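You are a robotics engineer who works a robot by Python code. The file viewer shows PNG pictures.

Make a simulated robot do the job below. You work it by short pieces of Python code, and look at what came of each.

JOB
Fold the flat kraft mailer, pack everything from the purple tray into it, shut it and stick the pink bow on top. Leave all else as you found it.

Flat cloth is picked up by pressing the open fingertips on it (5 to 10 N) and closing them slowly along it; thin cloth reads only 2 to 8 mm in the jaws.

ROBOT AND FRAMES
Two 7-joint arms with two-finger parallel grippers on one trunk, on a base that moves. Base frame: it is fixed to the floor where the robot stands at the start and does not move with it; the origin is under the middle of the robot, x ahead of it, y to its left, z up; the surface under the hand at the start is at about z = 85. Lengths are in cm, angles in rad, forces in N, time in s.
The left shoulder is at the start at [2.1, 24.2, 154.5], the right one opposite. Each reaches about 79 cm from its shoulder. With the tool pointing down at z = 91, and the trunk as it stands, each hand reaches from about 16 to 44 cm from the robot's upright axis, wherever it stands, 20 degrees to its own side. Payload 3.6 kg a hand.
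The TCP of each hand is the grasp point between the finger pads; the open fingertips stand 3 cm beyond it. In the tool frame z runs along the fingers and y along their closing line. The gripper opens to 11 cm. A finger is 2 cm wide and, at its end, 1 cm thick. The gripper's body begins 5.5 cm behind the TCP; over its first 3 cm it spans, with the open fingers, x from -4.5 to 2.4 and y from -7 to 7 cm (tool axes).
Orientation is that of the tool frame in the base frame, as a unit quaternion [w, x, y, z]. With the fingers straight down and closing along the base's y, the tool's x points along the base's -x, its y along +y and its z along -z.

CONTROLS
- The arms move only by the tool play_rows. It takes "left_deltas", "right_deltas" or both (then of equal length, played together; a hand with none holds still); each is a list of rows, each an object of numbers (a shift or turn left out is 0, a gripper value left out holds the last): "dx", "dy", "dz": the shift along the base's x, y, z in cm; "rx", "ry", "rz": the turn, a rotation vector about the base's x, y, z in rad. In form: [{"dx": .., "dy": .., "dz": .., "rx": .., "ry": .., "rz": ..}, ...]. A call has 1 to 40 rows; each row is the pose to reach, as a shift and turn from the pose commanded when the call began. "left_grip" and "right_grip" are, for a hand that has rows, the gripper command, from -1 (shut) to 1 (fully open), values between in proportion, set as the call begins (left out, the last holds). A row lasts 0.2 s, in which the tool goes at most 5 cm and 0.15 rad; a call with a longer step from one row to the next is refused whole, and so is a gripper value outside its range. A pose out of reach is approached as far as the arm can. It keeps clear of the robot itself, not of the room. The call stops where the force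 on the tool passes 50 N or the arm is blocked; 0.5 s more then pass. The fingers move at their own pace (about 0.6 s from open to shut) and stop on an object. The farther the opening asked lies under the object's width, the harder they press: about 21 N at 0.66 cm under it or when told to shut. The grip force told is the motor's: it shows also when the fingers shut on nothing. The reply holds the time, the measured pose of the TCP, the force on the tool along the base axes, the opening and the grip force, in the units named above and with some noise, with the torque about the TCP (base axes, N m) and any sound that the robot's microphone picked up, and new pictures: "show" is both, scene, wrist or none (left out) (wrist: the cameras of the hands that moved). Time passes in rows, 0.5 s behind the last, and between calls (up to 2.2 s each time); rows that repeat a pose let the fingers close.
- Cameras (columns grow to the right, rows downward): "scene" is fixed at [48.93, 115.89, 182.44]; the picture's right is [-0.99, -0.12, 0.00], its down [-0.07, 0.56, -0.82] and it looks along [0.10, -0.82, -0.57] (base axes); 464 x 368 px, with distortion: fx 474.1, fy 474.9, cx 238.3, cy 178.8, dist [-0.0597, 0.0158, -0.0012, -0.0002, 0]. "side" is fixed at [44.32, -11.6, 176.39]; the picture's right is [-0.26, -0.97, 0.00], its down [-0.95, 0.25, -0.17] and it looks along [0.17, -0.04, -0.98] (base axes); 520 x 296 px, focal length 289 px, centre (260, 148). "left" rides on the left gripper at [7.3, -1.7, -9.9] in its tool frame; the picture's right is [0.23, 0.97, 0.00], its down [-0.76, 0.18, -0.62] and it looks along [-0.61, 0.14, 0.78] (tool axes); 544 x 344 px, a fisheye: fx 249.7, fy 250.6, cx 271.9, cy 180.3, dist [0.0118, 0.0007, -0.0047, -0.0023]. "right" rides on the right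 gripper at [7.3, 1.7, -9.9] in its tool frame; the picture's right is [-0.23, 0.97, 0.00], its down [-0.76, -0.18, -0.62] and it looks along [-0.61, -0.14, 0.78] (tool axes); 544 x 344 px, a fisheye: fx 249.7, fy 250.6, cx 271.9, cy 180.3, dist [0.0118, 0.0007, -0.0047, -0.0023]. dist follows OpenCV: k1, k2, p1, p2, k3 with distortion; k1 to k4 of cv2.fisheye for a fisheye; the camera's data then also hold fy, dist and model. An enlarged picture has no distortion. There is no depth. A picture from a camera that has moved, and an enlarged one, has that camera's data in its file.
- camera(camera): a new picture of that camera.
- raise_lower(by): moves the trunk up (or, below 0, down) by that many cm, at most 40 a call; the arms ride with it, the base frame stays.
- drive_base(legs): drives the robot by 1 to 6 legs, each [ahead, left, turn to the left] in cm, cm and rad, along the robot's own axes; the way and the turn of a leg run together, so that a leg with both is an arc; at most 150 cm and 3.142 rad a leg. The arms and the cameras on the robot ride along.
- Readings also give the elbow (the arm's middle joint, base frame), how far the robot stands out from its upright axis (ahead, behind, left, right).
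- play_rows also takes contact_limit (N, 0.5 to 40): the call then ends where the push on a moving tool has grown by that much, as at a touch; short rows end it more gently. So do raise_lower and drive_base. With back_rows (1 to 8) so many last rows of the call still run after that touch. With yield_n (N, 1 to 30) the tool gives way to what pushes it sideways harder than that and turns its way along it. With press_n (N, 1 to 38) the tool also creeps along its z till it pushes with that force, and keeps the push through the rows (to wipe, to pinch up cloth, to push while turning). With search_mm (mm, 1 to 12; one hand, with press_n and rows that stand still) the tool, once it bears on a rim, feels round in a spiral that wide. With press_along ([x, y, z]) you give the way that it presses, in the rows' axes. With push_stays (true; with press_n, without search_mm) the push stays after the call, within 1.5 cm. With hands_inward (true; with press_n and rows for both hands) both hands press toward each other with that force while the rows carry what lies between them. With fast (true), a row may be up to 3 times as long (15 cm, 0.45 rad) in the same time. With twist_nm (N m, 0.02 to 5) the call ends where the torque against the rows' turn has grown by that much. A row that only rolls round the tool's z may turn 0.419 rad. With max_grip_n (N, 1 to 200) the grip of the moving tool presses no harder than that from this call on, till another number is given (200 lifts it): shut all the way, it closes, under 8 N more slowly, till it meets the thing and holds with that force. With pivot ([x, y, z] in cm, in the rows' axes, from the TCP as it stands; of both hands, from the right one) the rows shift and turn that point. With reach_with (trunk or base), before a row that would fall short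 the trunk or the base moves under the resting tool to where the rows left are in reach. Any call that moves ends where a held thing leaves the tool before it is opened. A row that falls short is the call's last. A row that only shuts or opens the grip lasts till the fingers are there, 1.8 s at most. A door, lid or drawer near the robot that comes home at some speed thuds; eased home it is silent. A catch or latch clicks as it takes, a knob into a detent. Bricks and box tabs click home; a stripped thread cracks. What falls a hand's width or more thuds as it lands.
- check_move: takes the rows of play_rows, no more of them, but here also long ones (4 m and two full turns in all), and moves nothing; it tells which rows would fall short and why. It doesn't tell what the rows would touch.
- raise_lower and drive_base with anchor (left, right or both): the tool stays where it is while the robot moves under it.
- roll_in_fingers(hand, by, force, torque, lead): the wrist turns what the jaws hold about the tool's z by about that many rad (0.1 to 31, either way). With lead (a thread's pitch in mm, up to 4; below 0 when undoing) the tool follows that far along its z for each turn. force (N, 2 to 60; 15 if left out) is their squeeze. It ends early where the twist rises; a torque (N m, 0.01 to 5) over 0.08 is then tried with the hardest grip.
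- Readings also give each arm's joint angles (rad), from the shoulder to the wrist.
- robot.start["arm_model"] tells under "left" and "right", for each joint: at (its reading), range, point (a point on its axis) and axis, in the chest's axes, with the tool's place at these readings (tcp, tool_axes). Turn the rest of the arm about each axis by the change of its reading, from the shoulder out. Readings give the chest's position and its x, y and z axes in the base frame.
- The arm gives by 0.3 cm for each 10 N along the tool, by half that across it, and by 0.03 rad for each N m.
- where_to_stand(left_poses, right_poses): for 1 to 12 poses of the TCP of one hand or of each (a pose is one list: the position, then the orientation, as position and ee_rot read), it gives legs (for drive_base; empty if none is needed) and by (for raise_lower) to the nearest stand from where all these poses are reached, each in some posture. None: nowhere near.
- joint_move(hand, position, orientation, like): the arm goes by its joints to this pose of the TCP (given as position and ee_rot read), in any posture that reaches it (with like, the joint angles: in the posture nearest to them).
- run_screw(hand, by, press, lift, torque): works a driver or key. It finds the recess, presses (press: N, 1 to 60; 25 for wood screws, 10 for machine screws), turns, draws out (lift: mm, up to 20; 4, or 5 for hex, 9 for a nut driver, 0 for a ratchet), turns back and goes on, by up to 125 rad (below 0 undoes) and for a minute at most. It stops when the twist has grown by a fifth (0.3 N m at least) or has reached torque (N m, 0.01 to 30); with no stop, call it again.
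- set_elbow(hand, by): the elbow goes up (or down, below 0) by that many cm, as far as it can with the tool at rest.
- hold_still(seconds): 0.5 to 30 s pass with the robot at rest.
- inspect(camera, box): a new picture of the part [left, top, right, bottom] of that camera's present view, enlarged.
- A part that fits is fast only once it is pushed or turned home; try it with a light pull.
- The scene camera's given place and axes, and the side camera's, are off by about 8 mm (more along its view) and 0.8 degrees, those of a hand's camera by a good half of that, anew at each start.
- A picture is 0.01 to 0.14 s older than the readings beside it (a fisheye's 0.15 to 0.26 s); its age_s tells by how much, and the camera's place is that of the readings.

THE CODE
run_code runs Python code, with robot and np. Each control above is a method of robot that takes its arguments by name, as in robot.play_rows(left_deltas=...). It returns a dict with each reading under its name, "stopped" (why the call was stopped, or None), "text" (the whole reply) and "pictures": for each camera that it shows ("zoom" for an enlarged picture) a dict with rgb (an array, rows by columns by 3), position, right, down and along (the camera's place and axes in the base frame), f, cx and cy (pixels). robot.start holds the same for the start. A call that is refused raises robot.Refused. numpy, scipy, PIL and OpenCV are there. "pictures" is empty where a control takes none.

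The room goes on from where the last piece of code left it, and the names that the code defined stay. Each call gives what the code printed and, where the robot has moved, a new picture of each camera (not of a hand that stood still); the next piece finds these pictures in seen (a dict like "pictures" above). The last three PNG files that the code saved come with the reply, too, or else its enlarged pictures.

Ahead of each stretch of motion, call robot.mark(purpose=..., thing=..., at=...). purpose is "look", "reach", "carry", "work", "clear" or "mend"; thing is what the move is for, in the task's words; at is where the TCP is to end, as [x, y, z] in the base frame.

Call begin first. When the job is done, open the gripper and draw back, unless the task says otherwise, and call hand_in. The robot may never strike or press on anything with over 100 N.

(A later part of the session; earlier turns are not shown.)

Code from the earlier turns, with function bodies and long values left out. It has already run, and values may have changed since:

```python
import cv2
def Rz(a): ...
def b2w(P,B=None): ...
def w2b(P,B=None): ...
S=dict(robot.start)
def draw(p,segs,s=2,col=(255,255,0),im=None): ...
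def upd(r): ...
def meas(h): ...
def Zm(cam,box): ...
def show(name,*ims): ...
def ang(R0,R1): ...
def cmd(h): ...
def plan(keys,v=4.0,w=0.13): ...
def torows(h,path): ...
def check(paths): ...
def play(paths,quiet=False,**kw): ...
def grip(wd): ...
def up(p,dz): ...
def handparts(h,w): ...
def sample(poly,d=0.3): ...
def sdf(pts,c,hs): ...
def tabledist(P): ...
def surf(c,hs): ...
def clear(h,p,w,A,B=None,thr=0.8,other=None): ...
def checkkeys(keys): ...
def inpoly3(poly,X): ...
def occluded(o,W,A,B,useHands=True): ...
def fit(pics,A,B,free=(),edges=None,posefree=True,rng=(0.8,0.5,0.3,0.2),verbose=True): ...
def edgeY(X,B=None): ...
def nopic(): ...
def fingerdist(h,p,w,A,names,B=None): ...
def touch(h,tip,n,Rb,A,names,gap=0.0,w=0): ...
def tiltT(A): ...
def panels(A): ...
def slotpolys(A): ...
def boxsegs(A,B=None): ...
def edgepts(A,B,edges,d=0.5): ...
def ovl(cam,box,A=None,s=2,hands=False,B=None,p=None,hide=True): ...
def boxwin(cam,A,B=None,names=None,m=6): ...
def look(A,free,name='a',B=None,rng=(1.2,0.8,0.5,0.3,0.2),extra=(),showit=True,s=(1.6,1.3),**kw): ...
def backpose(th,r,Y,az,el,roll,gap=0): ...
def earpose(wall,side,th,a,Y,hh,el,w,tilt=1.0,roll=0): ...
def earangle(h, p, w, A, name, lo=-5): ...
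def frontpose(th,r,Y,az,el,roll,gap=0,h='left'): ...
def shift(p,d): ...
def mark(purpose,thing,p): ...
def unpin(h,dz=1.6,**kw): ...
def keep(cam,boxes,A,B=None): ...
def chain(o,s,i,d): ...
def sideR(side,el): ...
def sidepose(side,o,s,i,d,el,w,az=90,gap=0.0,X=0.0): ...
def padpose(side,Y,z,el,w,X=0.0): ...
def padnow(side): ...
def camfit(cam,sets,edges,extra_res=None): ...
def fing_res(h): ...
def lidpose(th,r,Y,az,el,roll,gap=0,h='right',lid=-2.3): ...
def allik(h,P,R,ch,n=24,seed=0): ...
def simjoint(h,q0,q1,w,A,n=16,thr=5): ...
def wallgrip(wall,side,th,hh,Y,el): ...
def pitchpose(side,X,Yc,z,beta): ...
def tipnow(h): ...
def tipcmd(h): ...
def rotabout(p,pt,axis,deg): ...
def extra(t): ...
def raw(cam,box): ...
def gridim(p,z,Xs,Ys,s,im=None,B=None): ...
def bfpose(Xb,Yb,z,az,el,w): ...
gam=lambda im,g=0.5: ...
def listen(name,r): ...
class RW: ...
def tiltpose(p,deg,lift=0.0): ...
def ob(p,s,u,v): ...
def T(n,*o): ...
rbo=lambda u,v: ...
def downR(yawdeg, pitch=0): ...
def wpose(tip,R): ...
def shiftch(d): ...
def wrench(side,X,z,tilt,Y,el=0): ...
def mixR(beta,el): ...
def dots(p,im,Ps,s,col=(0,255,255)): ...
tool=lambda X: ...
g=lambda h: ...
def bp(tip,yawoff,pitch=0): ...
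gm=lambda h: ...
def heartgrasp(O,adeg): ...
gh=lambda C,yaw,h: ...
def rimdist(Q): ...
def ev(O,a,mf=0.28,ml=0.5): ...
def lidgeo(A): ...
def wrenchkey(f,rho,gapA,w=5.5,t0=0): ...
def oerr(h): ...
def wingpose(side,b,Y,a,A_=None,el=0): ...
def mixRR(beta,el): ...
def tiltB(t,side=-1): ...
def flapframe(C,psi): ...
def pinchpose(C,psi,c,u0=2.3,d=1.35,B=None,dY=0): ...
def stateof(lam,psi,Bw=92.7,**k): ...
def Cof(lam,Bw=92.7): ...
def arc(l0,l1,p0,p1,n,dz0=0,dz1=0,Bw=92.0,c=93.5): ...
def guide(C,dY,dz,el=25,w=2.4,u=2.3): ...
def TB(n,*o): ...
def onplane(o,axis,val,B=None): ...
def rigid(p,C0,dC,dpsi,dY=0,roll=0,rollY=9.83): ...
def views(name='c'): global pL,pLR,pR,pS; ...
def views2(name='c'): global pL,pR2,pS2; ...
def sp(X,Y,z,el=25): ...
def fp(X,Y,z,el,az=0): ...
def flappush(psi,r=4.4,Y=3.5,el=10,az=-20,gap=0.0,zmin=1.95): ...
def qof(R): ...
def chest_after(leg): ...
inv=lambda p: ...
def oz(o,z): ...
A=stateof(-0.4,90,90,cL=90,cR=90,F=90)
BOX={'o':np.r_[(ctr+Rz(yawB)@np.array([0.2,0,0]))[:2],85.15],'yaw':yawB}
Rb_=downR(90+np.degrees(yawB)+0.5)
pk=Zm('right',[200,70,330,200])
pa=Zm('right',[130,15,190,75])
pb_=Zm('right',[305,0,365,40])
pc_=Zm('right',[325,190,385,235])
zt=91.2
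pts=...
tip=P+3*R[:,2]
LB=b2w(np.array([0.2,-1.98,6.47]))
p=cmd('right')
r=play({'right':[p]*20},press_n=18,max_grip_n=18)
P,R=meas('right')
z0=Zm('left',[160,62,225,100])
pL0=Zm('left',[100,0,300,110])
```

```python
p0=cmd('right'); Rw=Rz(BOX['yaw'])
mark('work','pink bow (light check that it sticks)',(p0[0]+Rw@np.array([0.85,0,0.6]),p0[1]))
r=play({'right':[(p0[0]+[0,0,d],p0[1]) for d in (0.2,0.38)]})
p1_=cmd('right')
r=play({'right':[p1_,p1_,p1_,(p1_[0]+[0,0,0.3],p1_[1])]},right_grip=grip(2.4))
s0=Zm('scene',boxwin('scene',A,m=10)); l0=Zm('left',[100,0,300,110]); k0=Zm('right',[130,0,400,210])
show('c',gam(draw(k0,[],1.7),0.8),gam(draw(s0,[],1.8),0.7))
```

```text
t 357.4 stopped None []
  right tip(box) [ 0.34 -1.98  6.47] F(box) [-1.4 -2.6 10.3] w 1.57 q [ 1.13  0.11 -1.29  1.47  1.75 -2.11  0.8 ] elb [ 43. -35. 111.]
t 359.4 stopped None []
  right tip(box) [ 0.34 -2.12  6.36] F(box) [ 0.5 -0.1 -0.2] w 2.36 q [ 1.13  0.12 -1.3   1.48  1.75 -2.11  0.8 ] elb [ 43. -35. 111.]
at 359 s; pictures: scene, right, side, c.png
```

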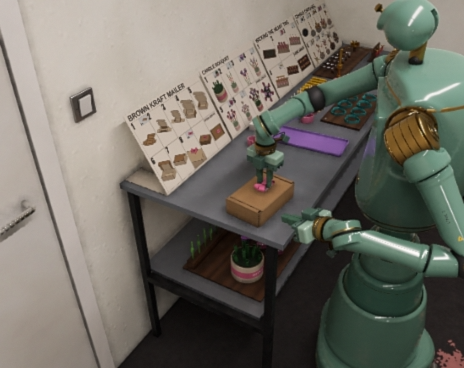

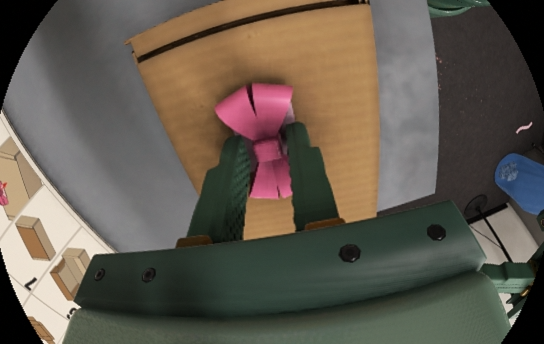

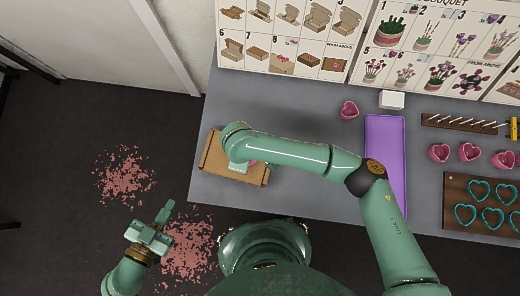

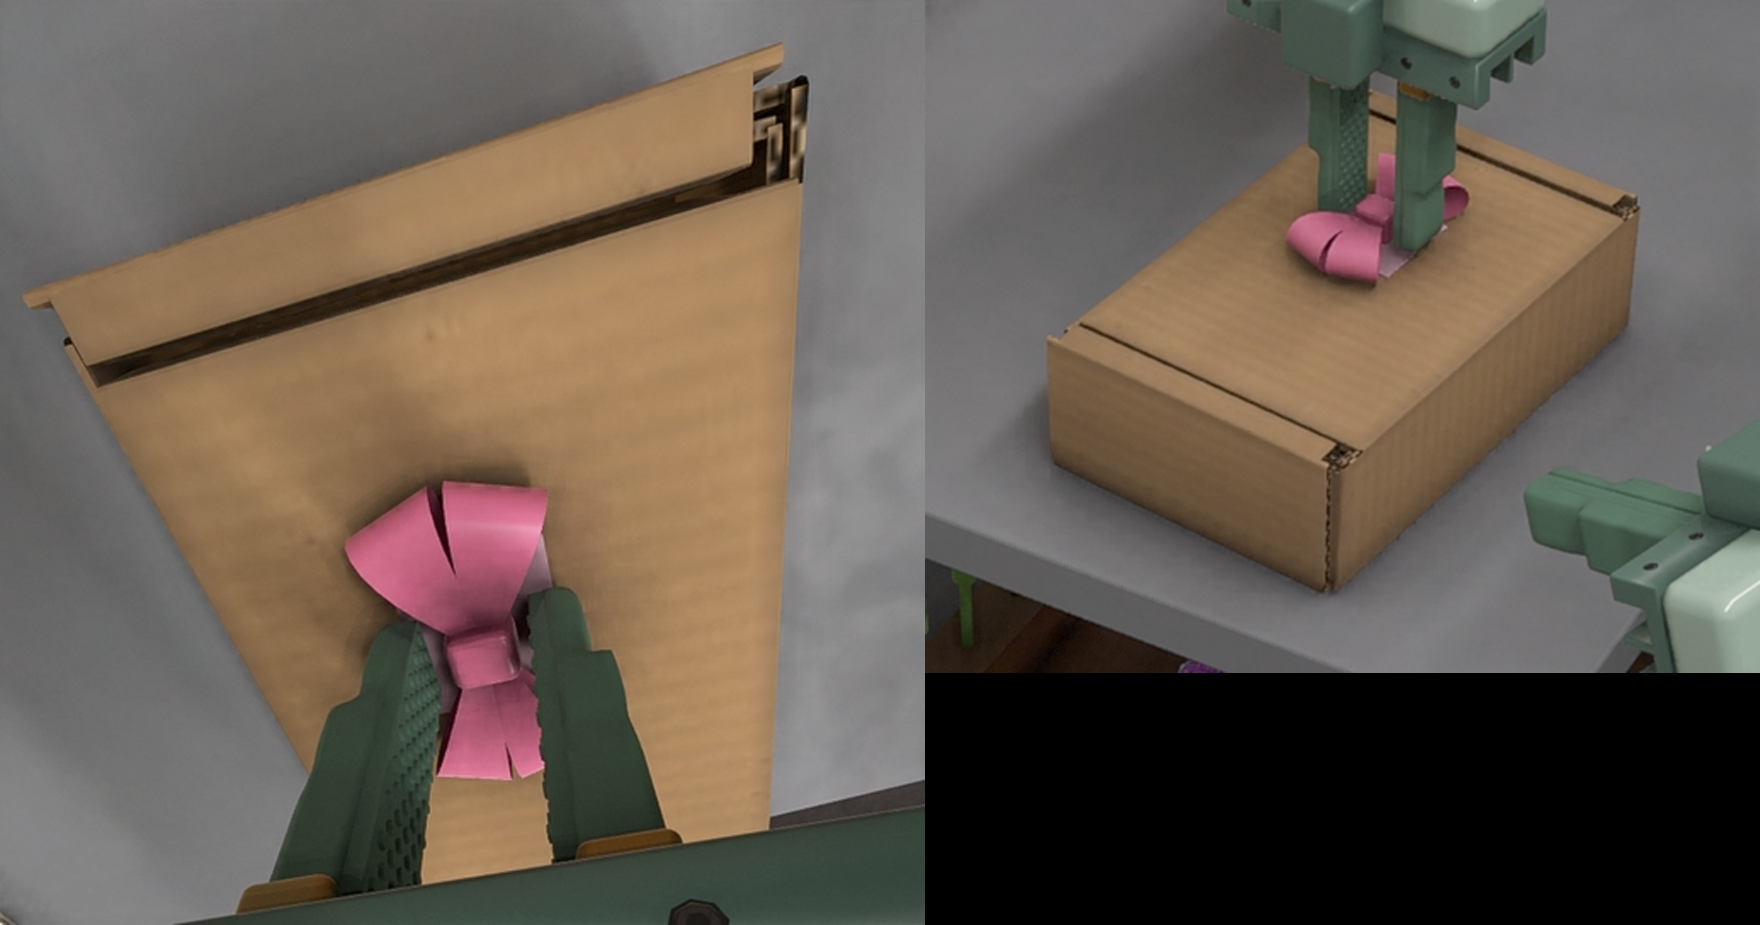

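```python
p2=cmd('right')
rows=[(p2[0]+Rw@np.array([d,0,0.15]),p2[1]) for d in (0.25,0.45,0.65,0.8,0.8,0.8)]
r=play({'right':rows}); print(extra(r['text']),np.array(S.get('right_mean force'))@Rw)
s1=Zm('scene',boxwin('scene',A,m=10)); l1=Zm('left',[100,0,300,110]); k1=Zm('right',[130,0,400,210])
show('c',gam(draw(k1,[],1.7),0.8),gam(draw(s1,[],1.8),0.7))
a0,a1=[cv2.cvtColor(draw(p,[],1.8),cv2.COLOR_RGB2GRAY) for p in (s0,s1)]
show('d',gam(np.dstack([a0,a1,a1]),0.7))
```

```text
t 360.6 stopped None []
  right tip(box) [ 1.02 -2.15  6.57] F(box) [ 0.2 -0.8 -0.1] w 2.36 q [ 1.14  0.12 -1.28  1.45  1.75 -2.11  0.77] elb [ 43. -35. 111.]
[] [-0.2   -0.195 -0.45 ]
at 361 s; pictures: scene, right, side, c.png, d.png
```

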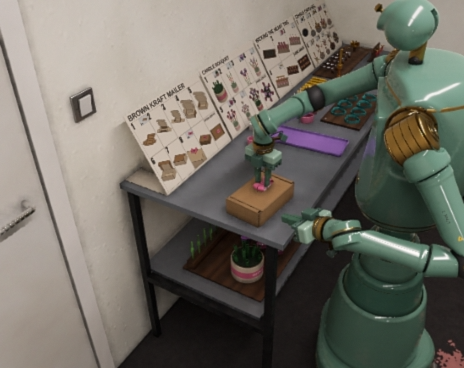

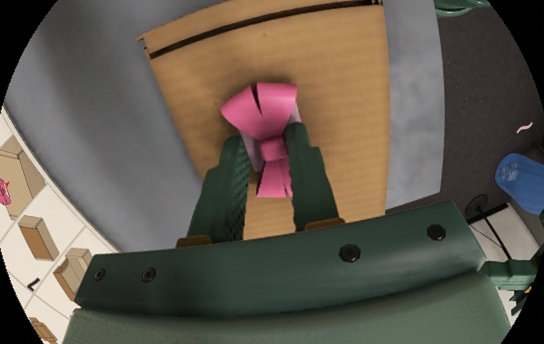

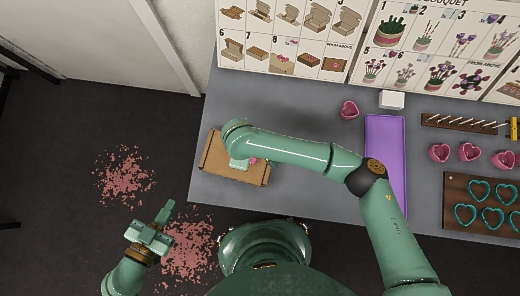

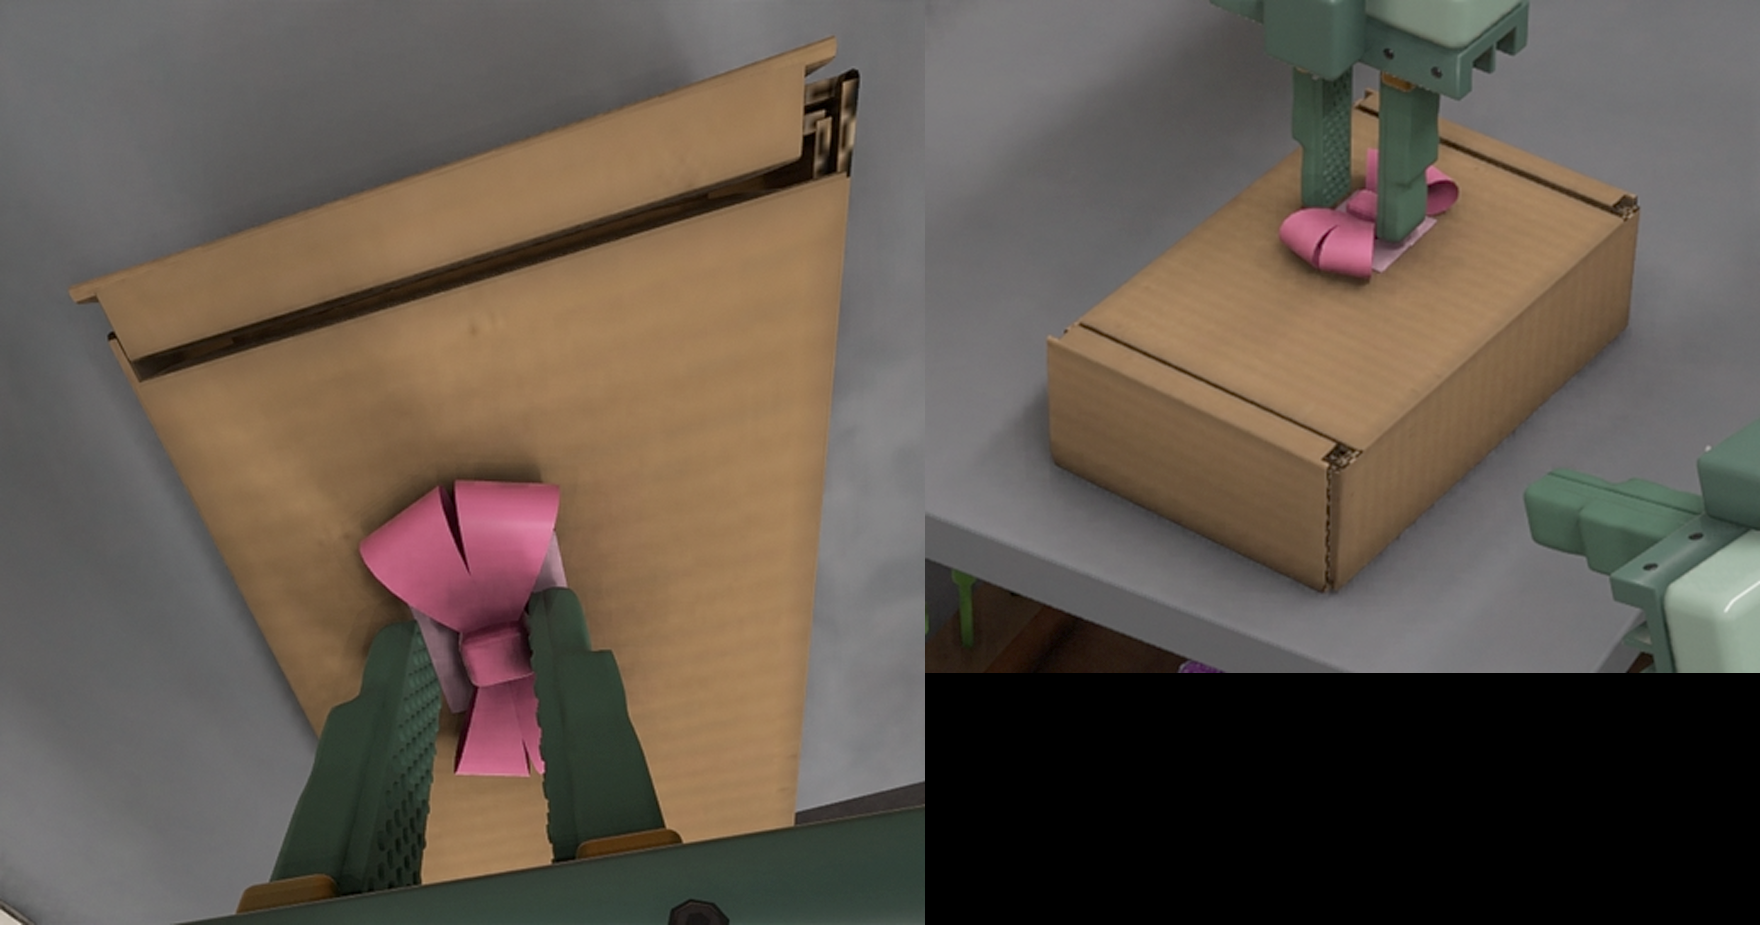

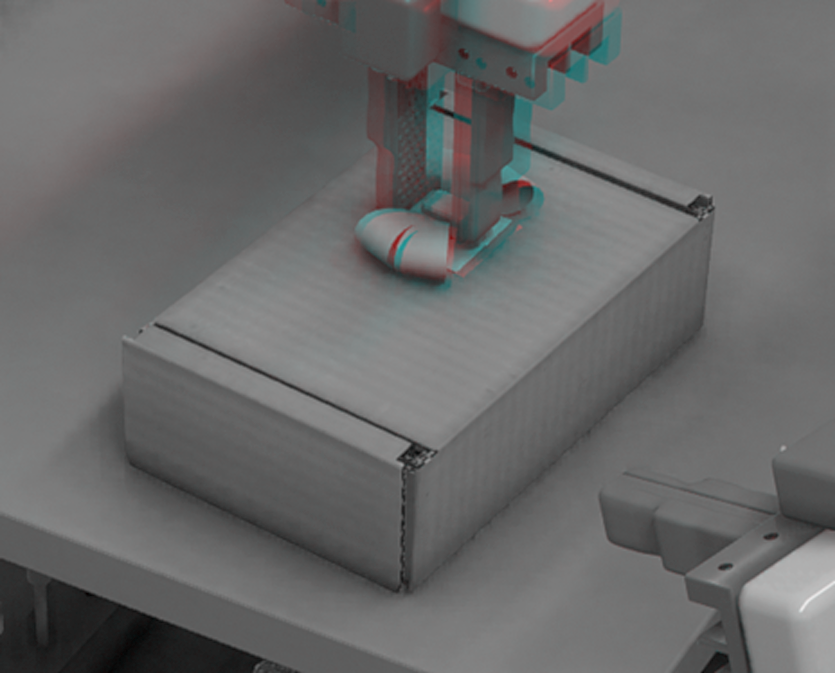

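```python
r=upd(robot.hold_still(seconds=4)); f1=np.array(S['right_mean force'])@Rw; print(f1.round(2),extra(r['text']))
p3=cmd('right')
k=(p3[0]+Rw@np.array([-0.42,0,0]),p3[1])
mark('mend','pink bow',k)
r=play({'right':[k]*6}); f2=np.array(S['right_mean force'])@Rw; print(f2.round(2))
s2=Zm('scene',boxwin('scene',A,m=10)); k2=Zm('right',[130,0,400,210])
a2=cv2.cvtColor(draw(s2,[],1.8),cv2.COLOR_RGB2GRAY)
show('d',gam(np.dstack([a1,a2,a2]),0.7),gam(np.dstack([a0,a2,a2]),0.7)); show('c',gam(draw(k2,[],1.7),0.8),gam(draw(Zm('left',[160,62,225,100]),[],1.7),0.7))
```

```text
[ 0.   -0.07 -0.07] []
t 365.9 stopped None []
  right tip(box) [ 0.65 -2.1   6.51] F(box) [-0.8 -0.1 -0.3] w 2.36 q [ 1.13  0.12 -1.29  1.46  1.75 -2.11  0.78] elb [ 43. -35. 112.]
[-0.05  0.05 -0.17]
at 366 s; pictures: scene, right, side, d.png, c.png
```

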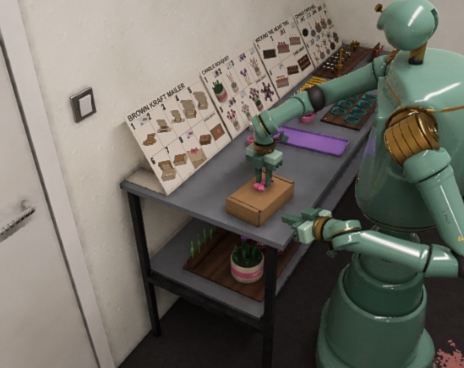

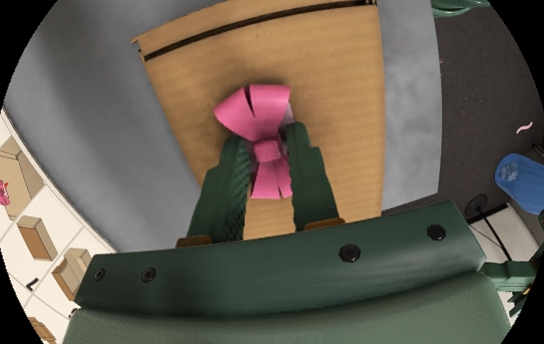

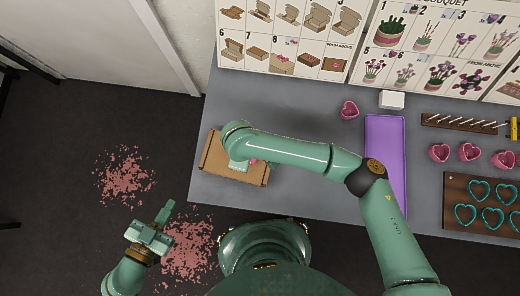

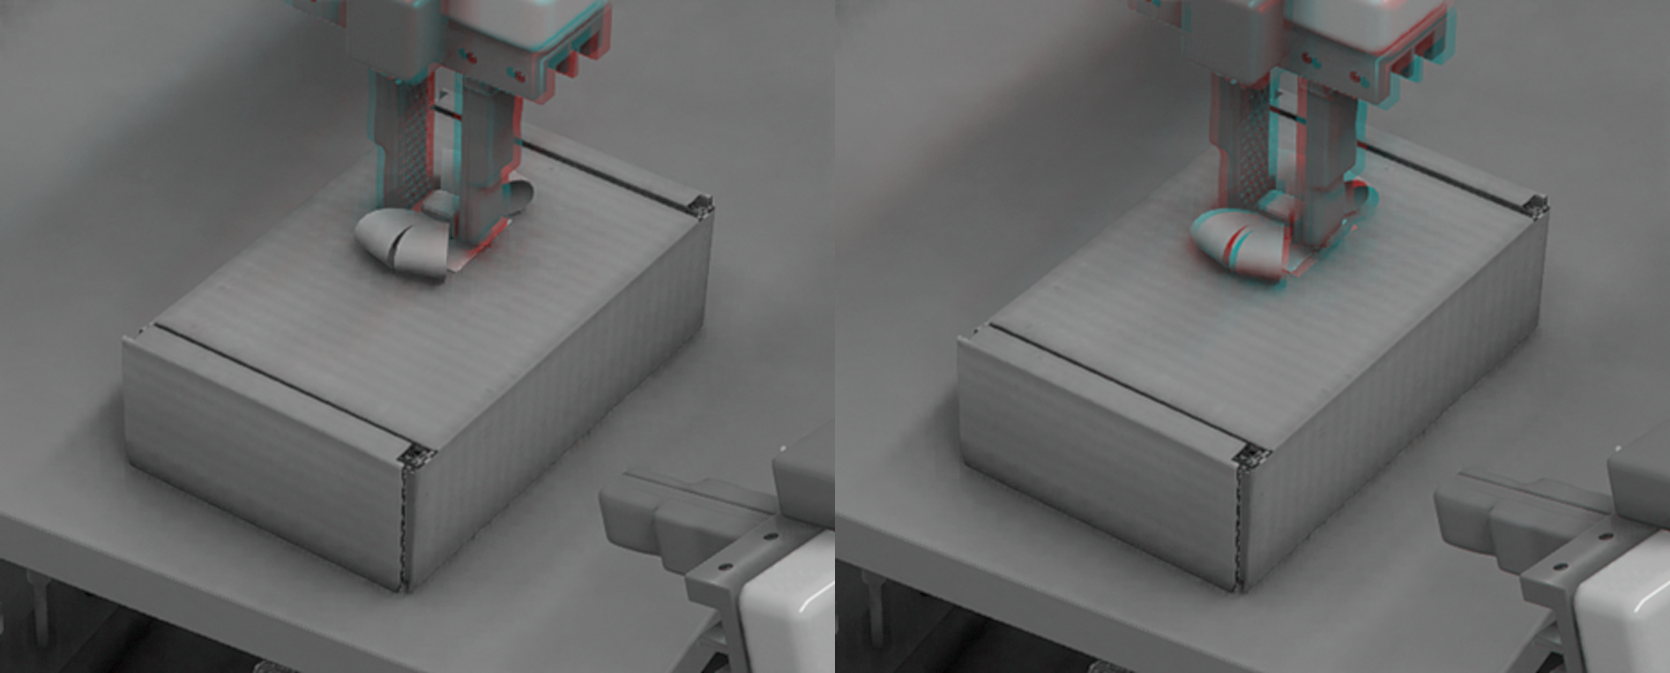

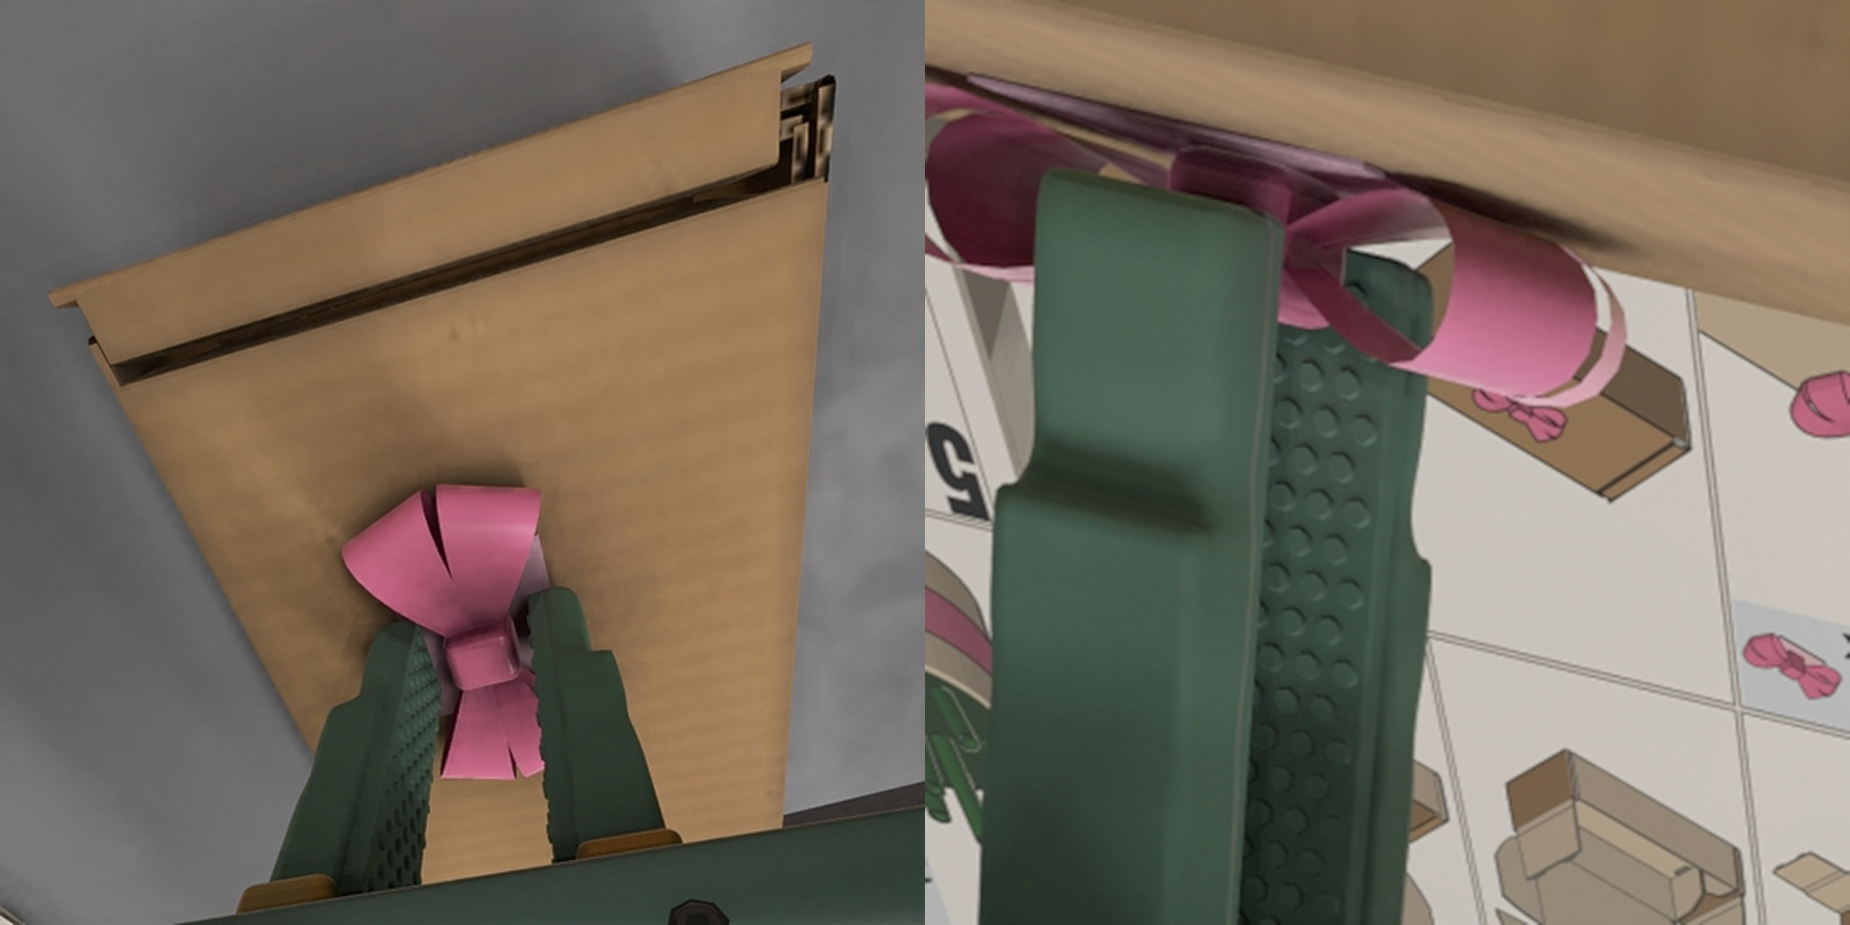

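```python
def bt(X,Y,z): return wpose(b2w(np.array([X,Y,z])),Rb_)
print(w2b(cmd('right')[0]+3*cmd('right')[1][:,2]),tipnow('right'))
off=w2b(cmd('right')[0]+3*cmd('right')[1][:,2])-tipnow('right'); print(off.round(2))
def ct(X,Y,z): return bt(X+off[0],Y+off[1],z+off[2])
mark('mend','pink bow (press its card onto the lid)',ct(0.3,-2.05,6.15))
r=play({'right':[ct(0.6,-2.08,6.5),ct(0.4,-2.05,6.5),ct(0.14,-2.05,6.5),ct(0.25,-2.05,6.35),ct(0.28,-2.05,6.1)]},right_grip=grip(1.9))
r=play({'right':[cmd('right')]*22},press_n=25); print(extra(r['text']),np.array(S['right_mean force'])@Rw)
k2=Zm('right',[130,0,400,210]); show('c',gam(draw(k2,[],1.7),0.8),gam(draw(Zm('left',[160,62,225,100]),[],1.7),0.7))
```

```text
[ 0.717 -1.987  7.3  ] [ 0.652 -2.103  6.51 ]
[0.06 0.12 0.79]
t 367.2 stopped None []
  right tip(box) [ 0.3  -2.03  6.11] F(box) [ 0.4  0.9 -0.6] w 1.83 q [ 1.13  0.11 -1.3   1.47  1.74 -2.1   0.78] elb [ 43. -35. 111.]
   [cmd reset to measured] right [-0.03  0.03 -0.93]
t 371.8 stopped None []
  right tip(box) [ 0.3  -1.91  5.96] F(box) [ 0.6 -2.5 27.1] w 1.87 q [ 1.12  0.11 -1.3   1.46  1.72 -2.09  0.77] elb [ 43. -35. 111.]
[] [ 0.256 -1.616 23.35 ]
at 372 s; pictures: scene, right, side, c.png
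```

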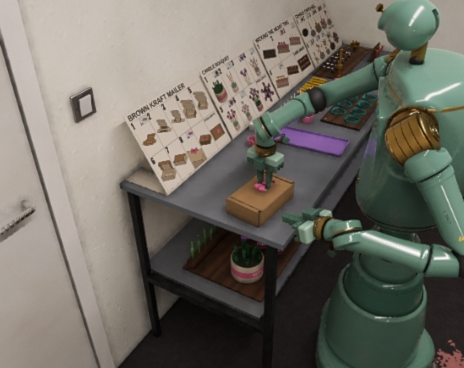

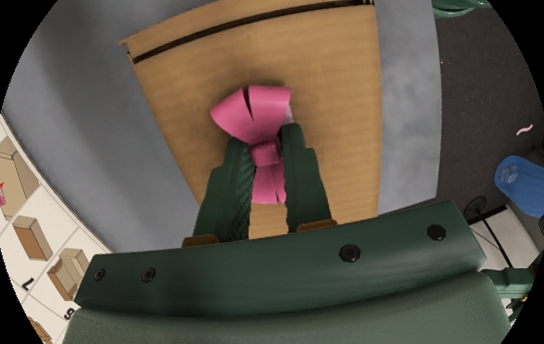

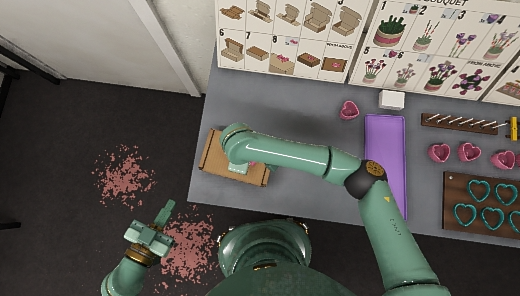

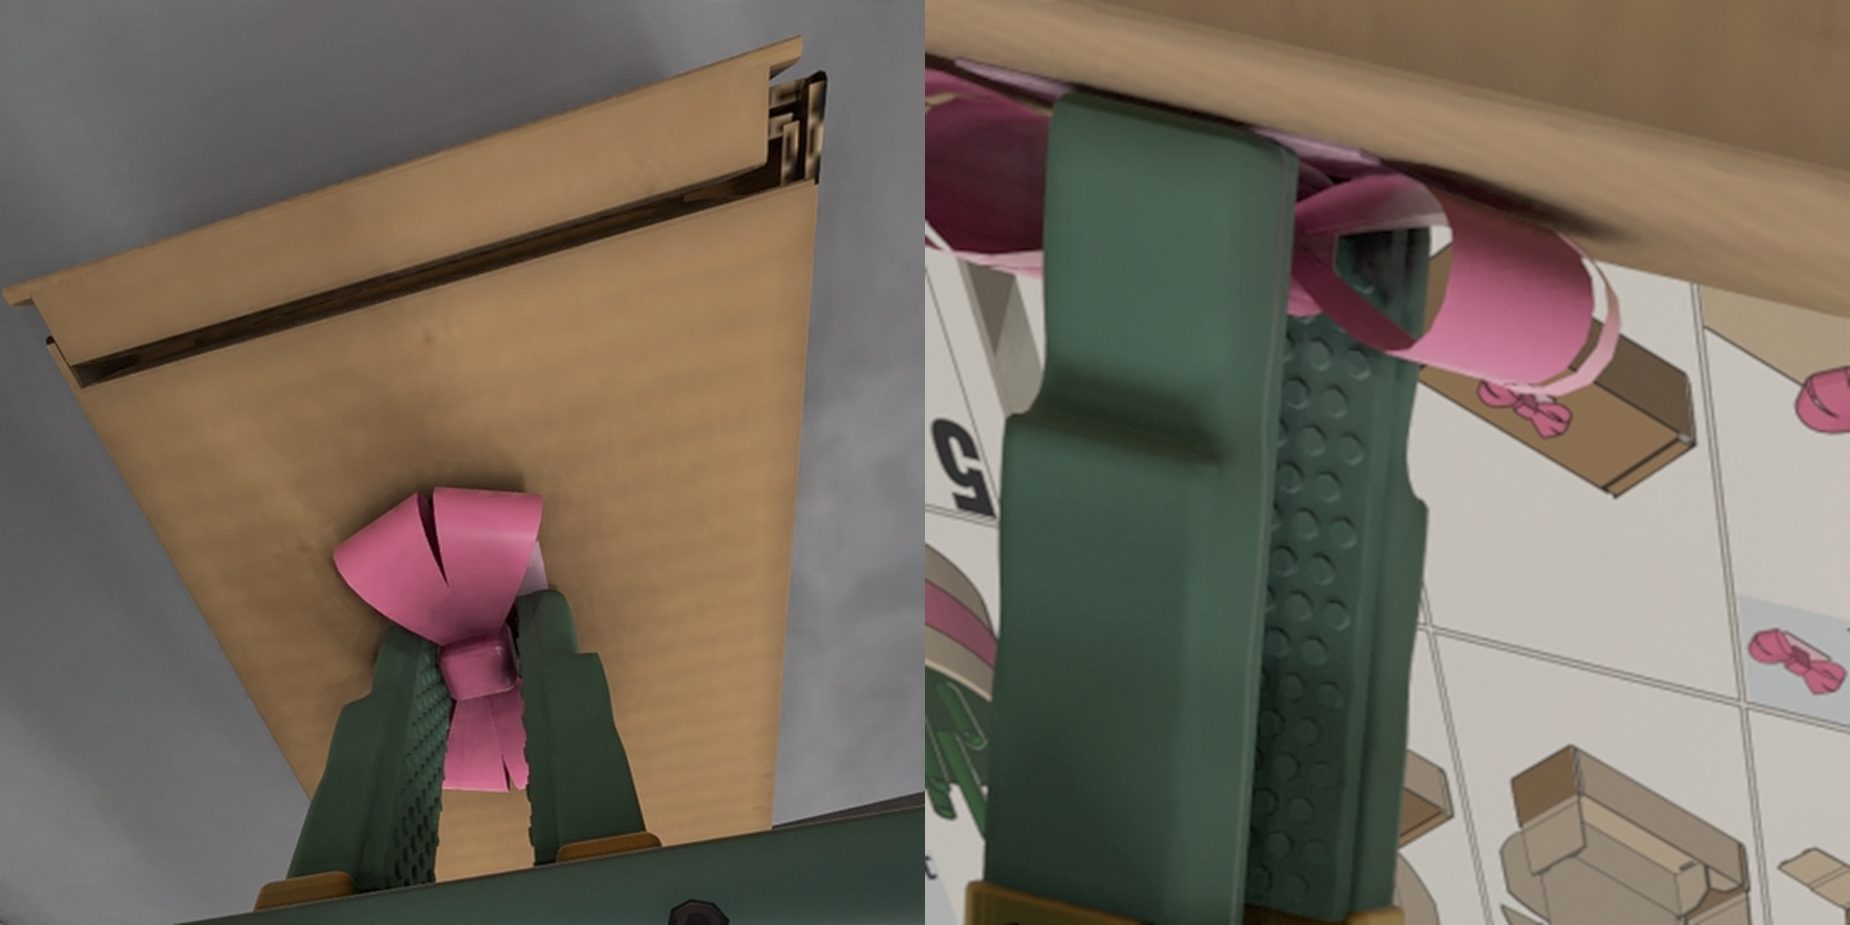

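```python
p0=cmd('right')
mark('work','pink bow (light check that it sticks)',(p0[0]+Rw@np.array([-0.5,0,0.5]),p0[1]))
r=play({'right':[(p0[0]+[0,0,d],p0[1]) for d in (0.4,0.8,1.1,1.35)]})
s0=Zm('scene',boxwin('scene',A,m=10))
p2=cmd('right')
r=play({'right':[(p2[0]+Rw@np.array([-d,0,0]),p2[1]) for d in (0.2,0.4,0.55,0.55,0.55)]}); print(extra(r['text']),np.array(S.get('right_mean force'))@Rw)
s1=Zm('scene',boxwin('scene',A,m=10)); k1=Zm('right',[130,0,400,210])
a0,a1=[cv2.cvtColor(draw(p,[],1.8),cv2.COLOR_RGB2GRAY) for p in (s0,s1)]
show('d',gam(np.dstack([a0,a1,a1]),0.7),gam(draw(k1,[],1.7),0.8))
```

```text
[cmd reset to measured] right [-0.11 -0.12 -1.08]
t 373.4 stopped None []
  right tip(box) [ 0.26 -2.09  6.23] F(box) [-0.6  0.3  0.6] w 1.87 q [ 1.13  0.12 -1.3   1.47  1.74 -2.1   0.78] elb [ 43. -36. 111.]
t 374.5 stopped None []
  right tip(box) [-0.33 -2.17  6.19] F(box) [1.4 0.2 0.8] w 1.88 q [ 1.13  0.12 -1.31  1.49  1.75 -2.1   0.8 ] elb [ 43. -35. 111.]
[] [0.734 0.408 0.55 ]
at 375 s; pictures: scene, right, side, d.png
```

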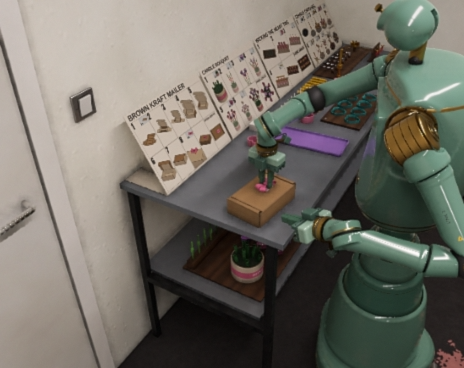

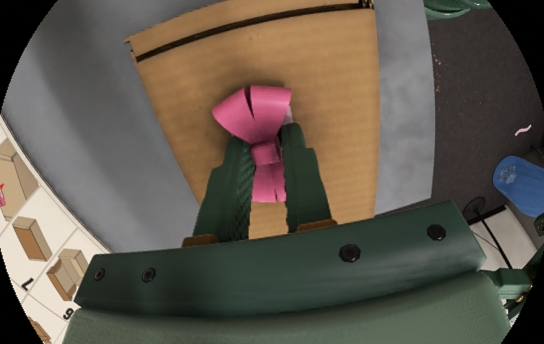

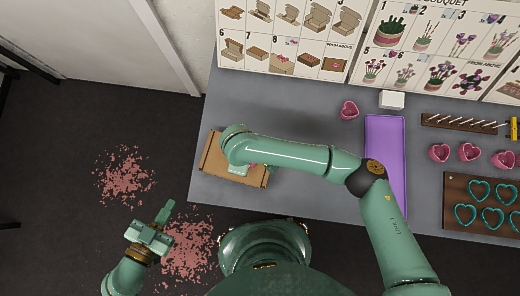

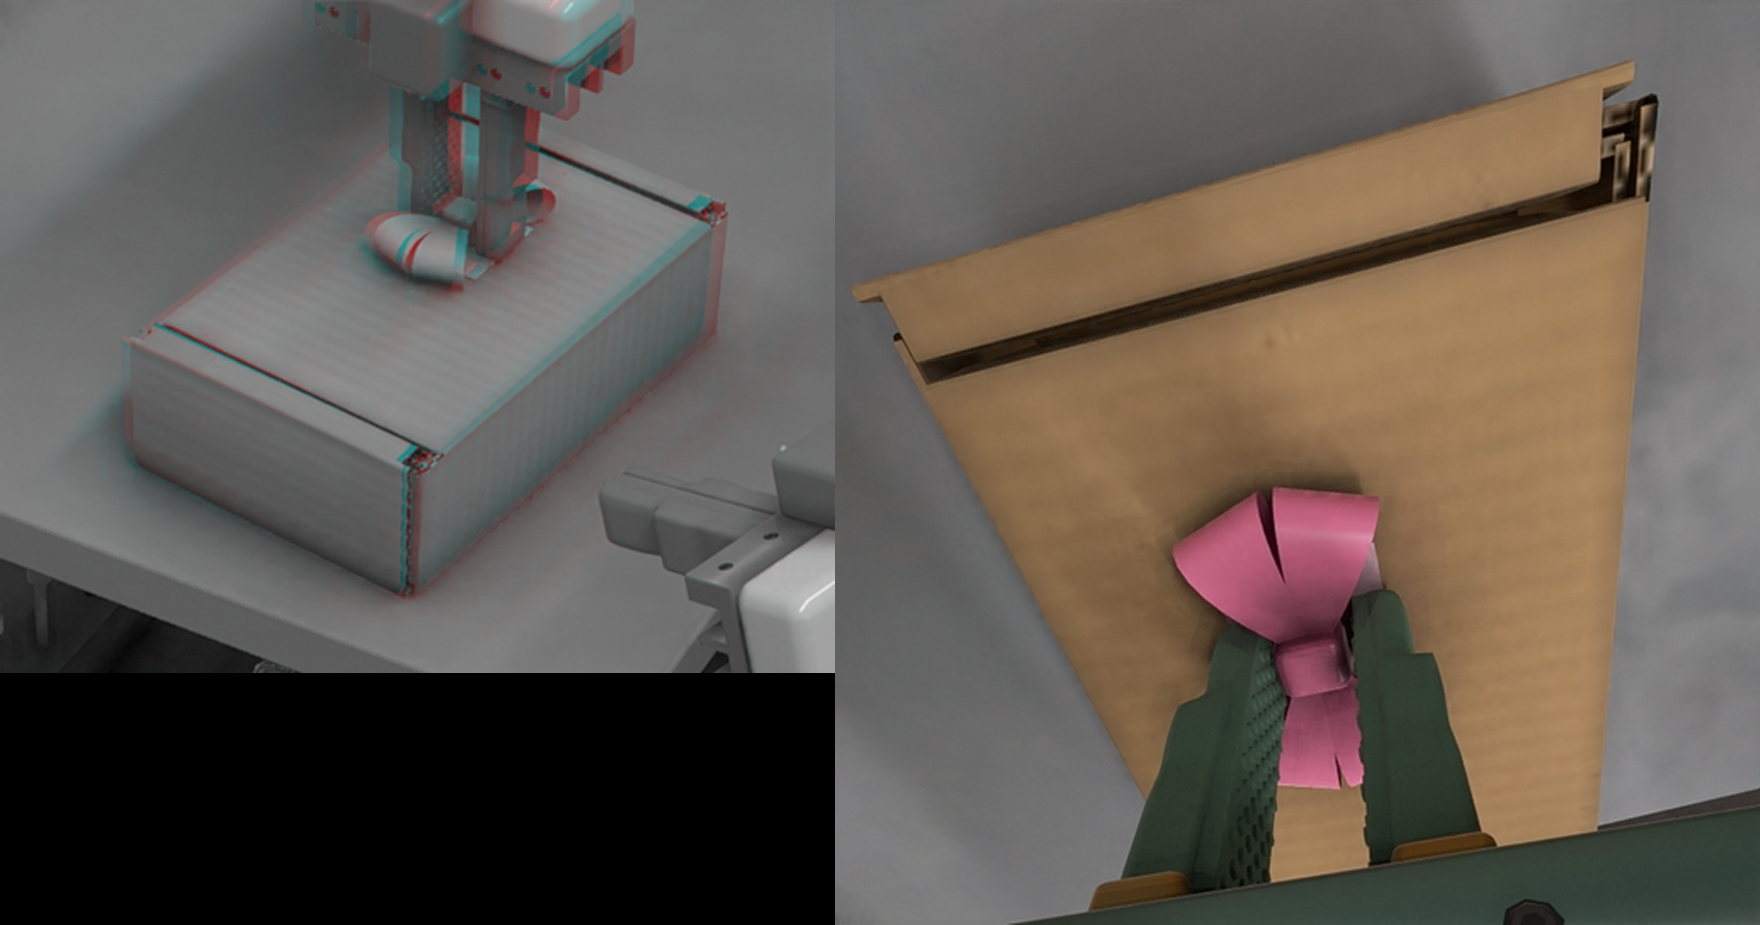

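```python
z1=Zm('left',[160,62,205,92]); show('c',gam(draw(z1,[],1.9),0.6))
```

```text
at 375 s; pictures: c.png
```

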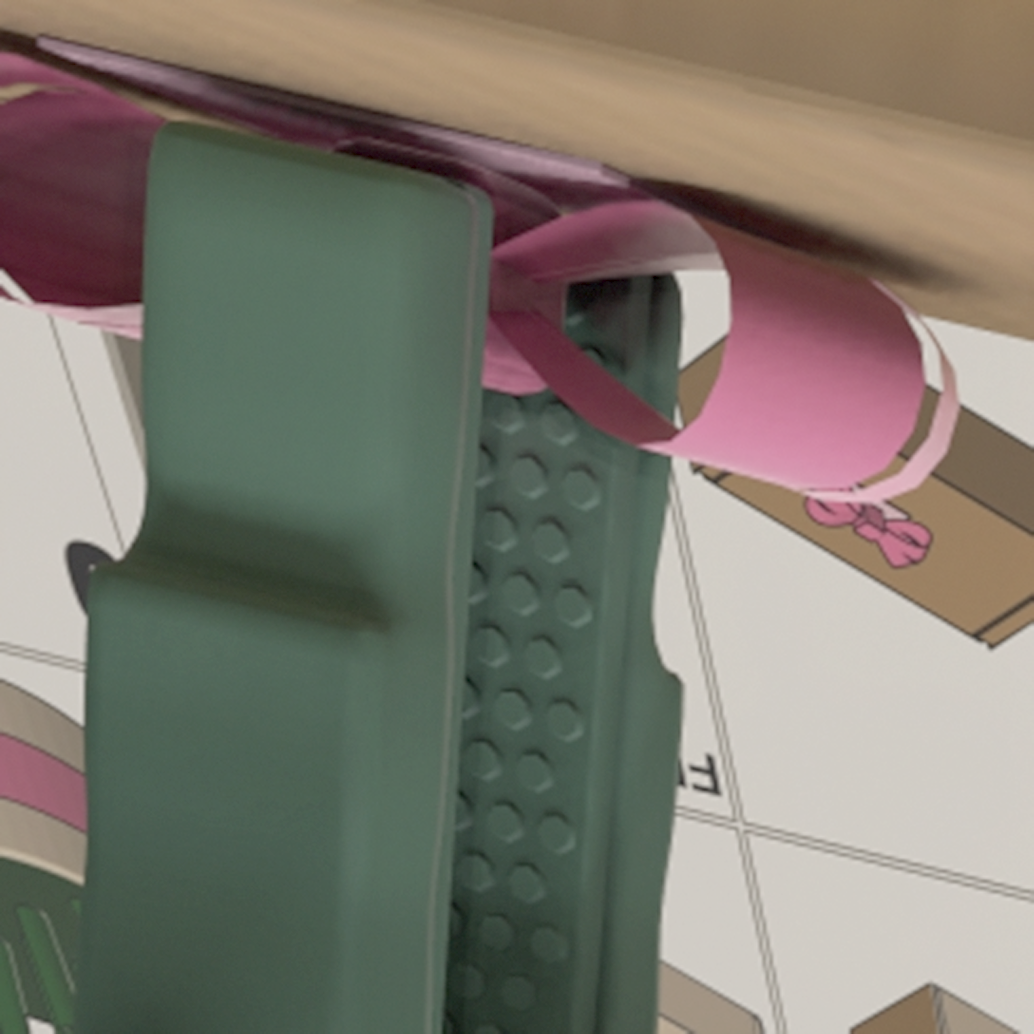

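```python
p2=cmd('right')
rows=[(p2[0]+Rw@np.array([d,0,z]),p2[1]) for d,z in ((0.25,0.1),(0.45,0.2),(0.65,0.3),(0.85,0.4),(0.85,0.4),(0.85,0.4))]
mark('work','pink bow (light check that it sticks)',rows[-1])
r=play({'right':rows}); print(extra(r['text']),np.array(S.get('right_mean force'))@Rw)
s2=Zm('scene',boxwin('scene',A,m=10)); k1=Zm('right',[130,0,400,210])
a2=cv2.cvtColor(draw(s2,[],1.8),cv2.COLOR_RGB2GRAY)
show('d',gam(np.dstack([a1,a2,a2]),0.7),gam(draw(k1,[],1.7),0.8)); show('c',gam(draw(Zm('left',[160,62,205,92]),[],1.5),0.6))
```

```text
t 375.8 stopped None []
  right tip(box) [ 0.54 -2.11  6.57] F(box) [0.7 0.8 0.4] w 1.87 q [ 1.14  0.12 -1.3   1.47  1.76 -2.1   0.78] elb [ 43. -36. 112.]
[] [-0.305 -0.474  0.08 ]
at 376 s; pictures: scene, right, side, d.png, c.png
```

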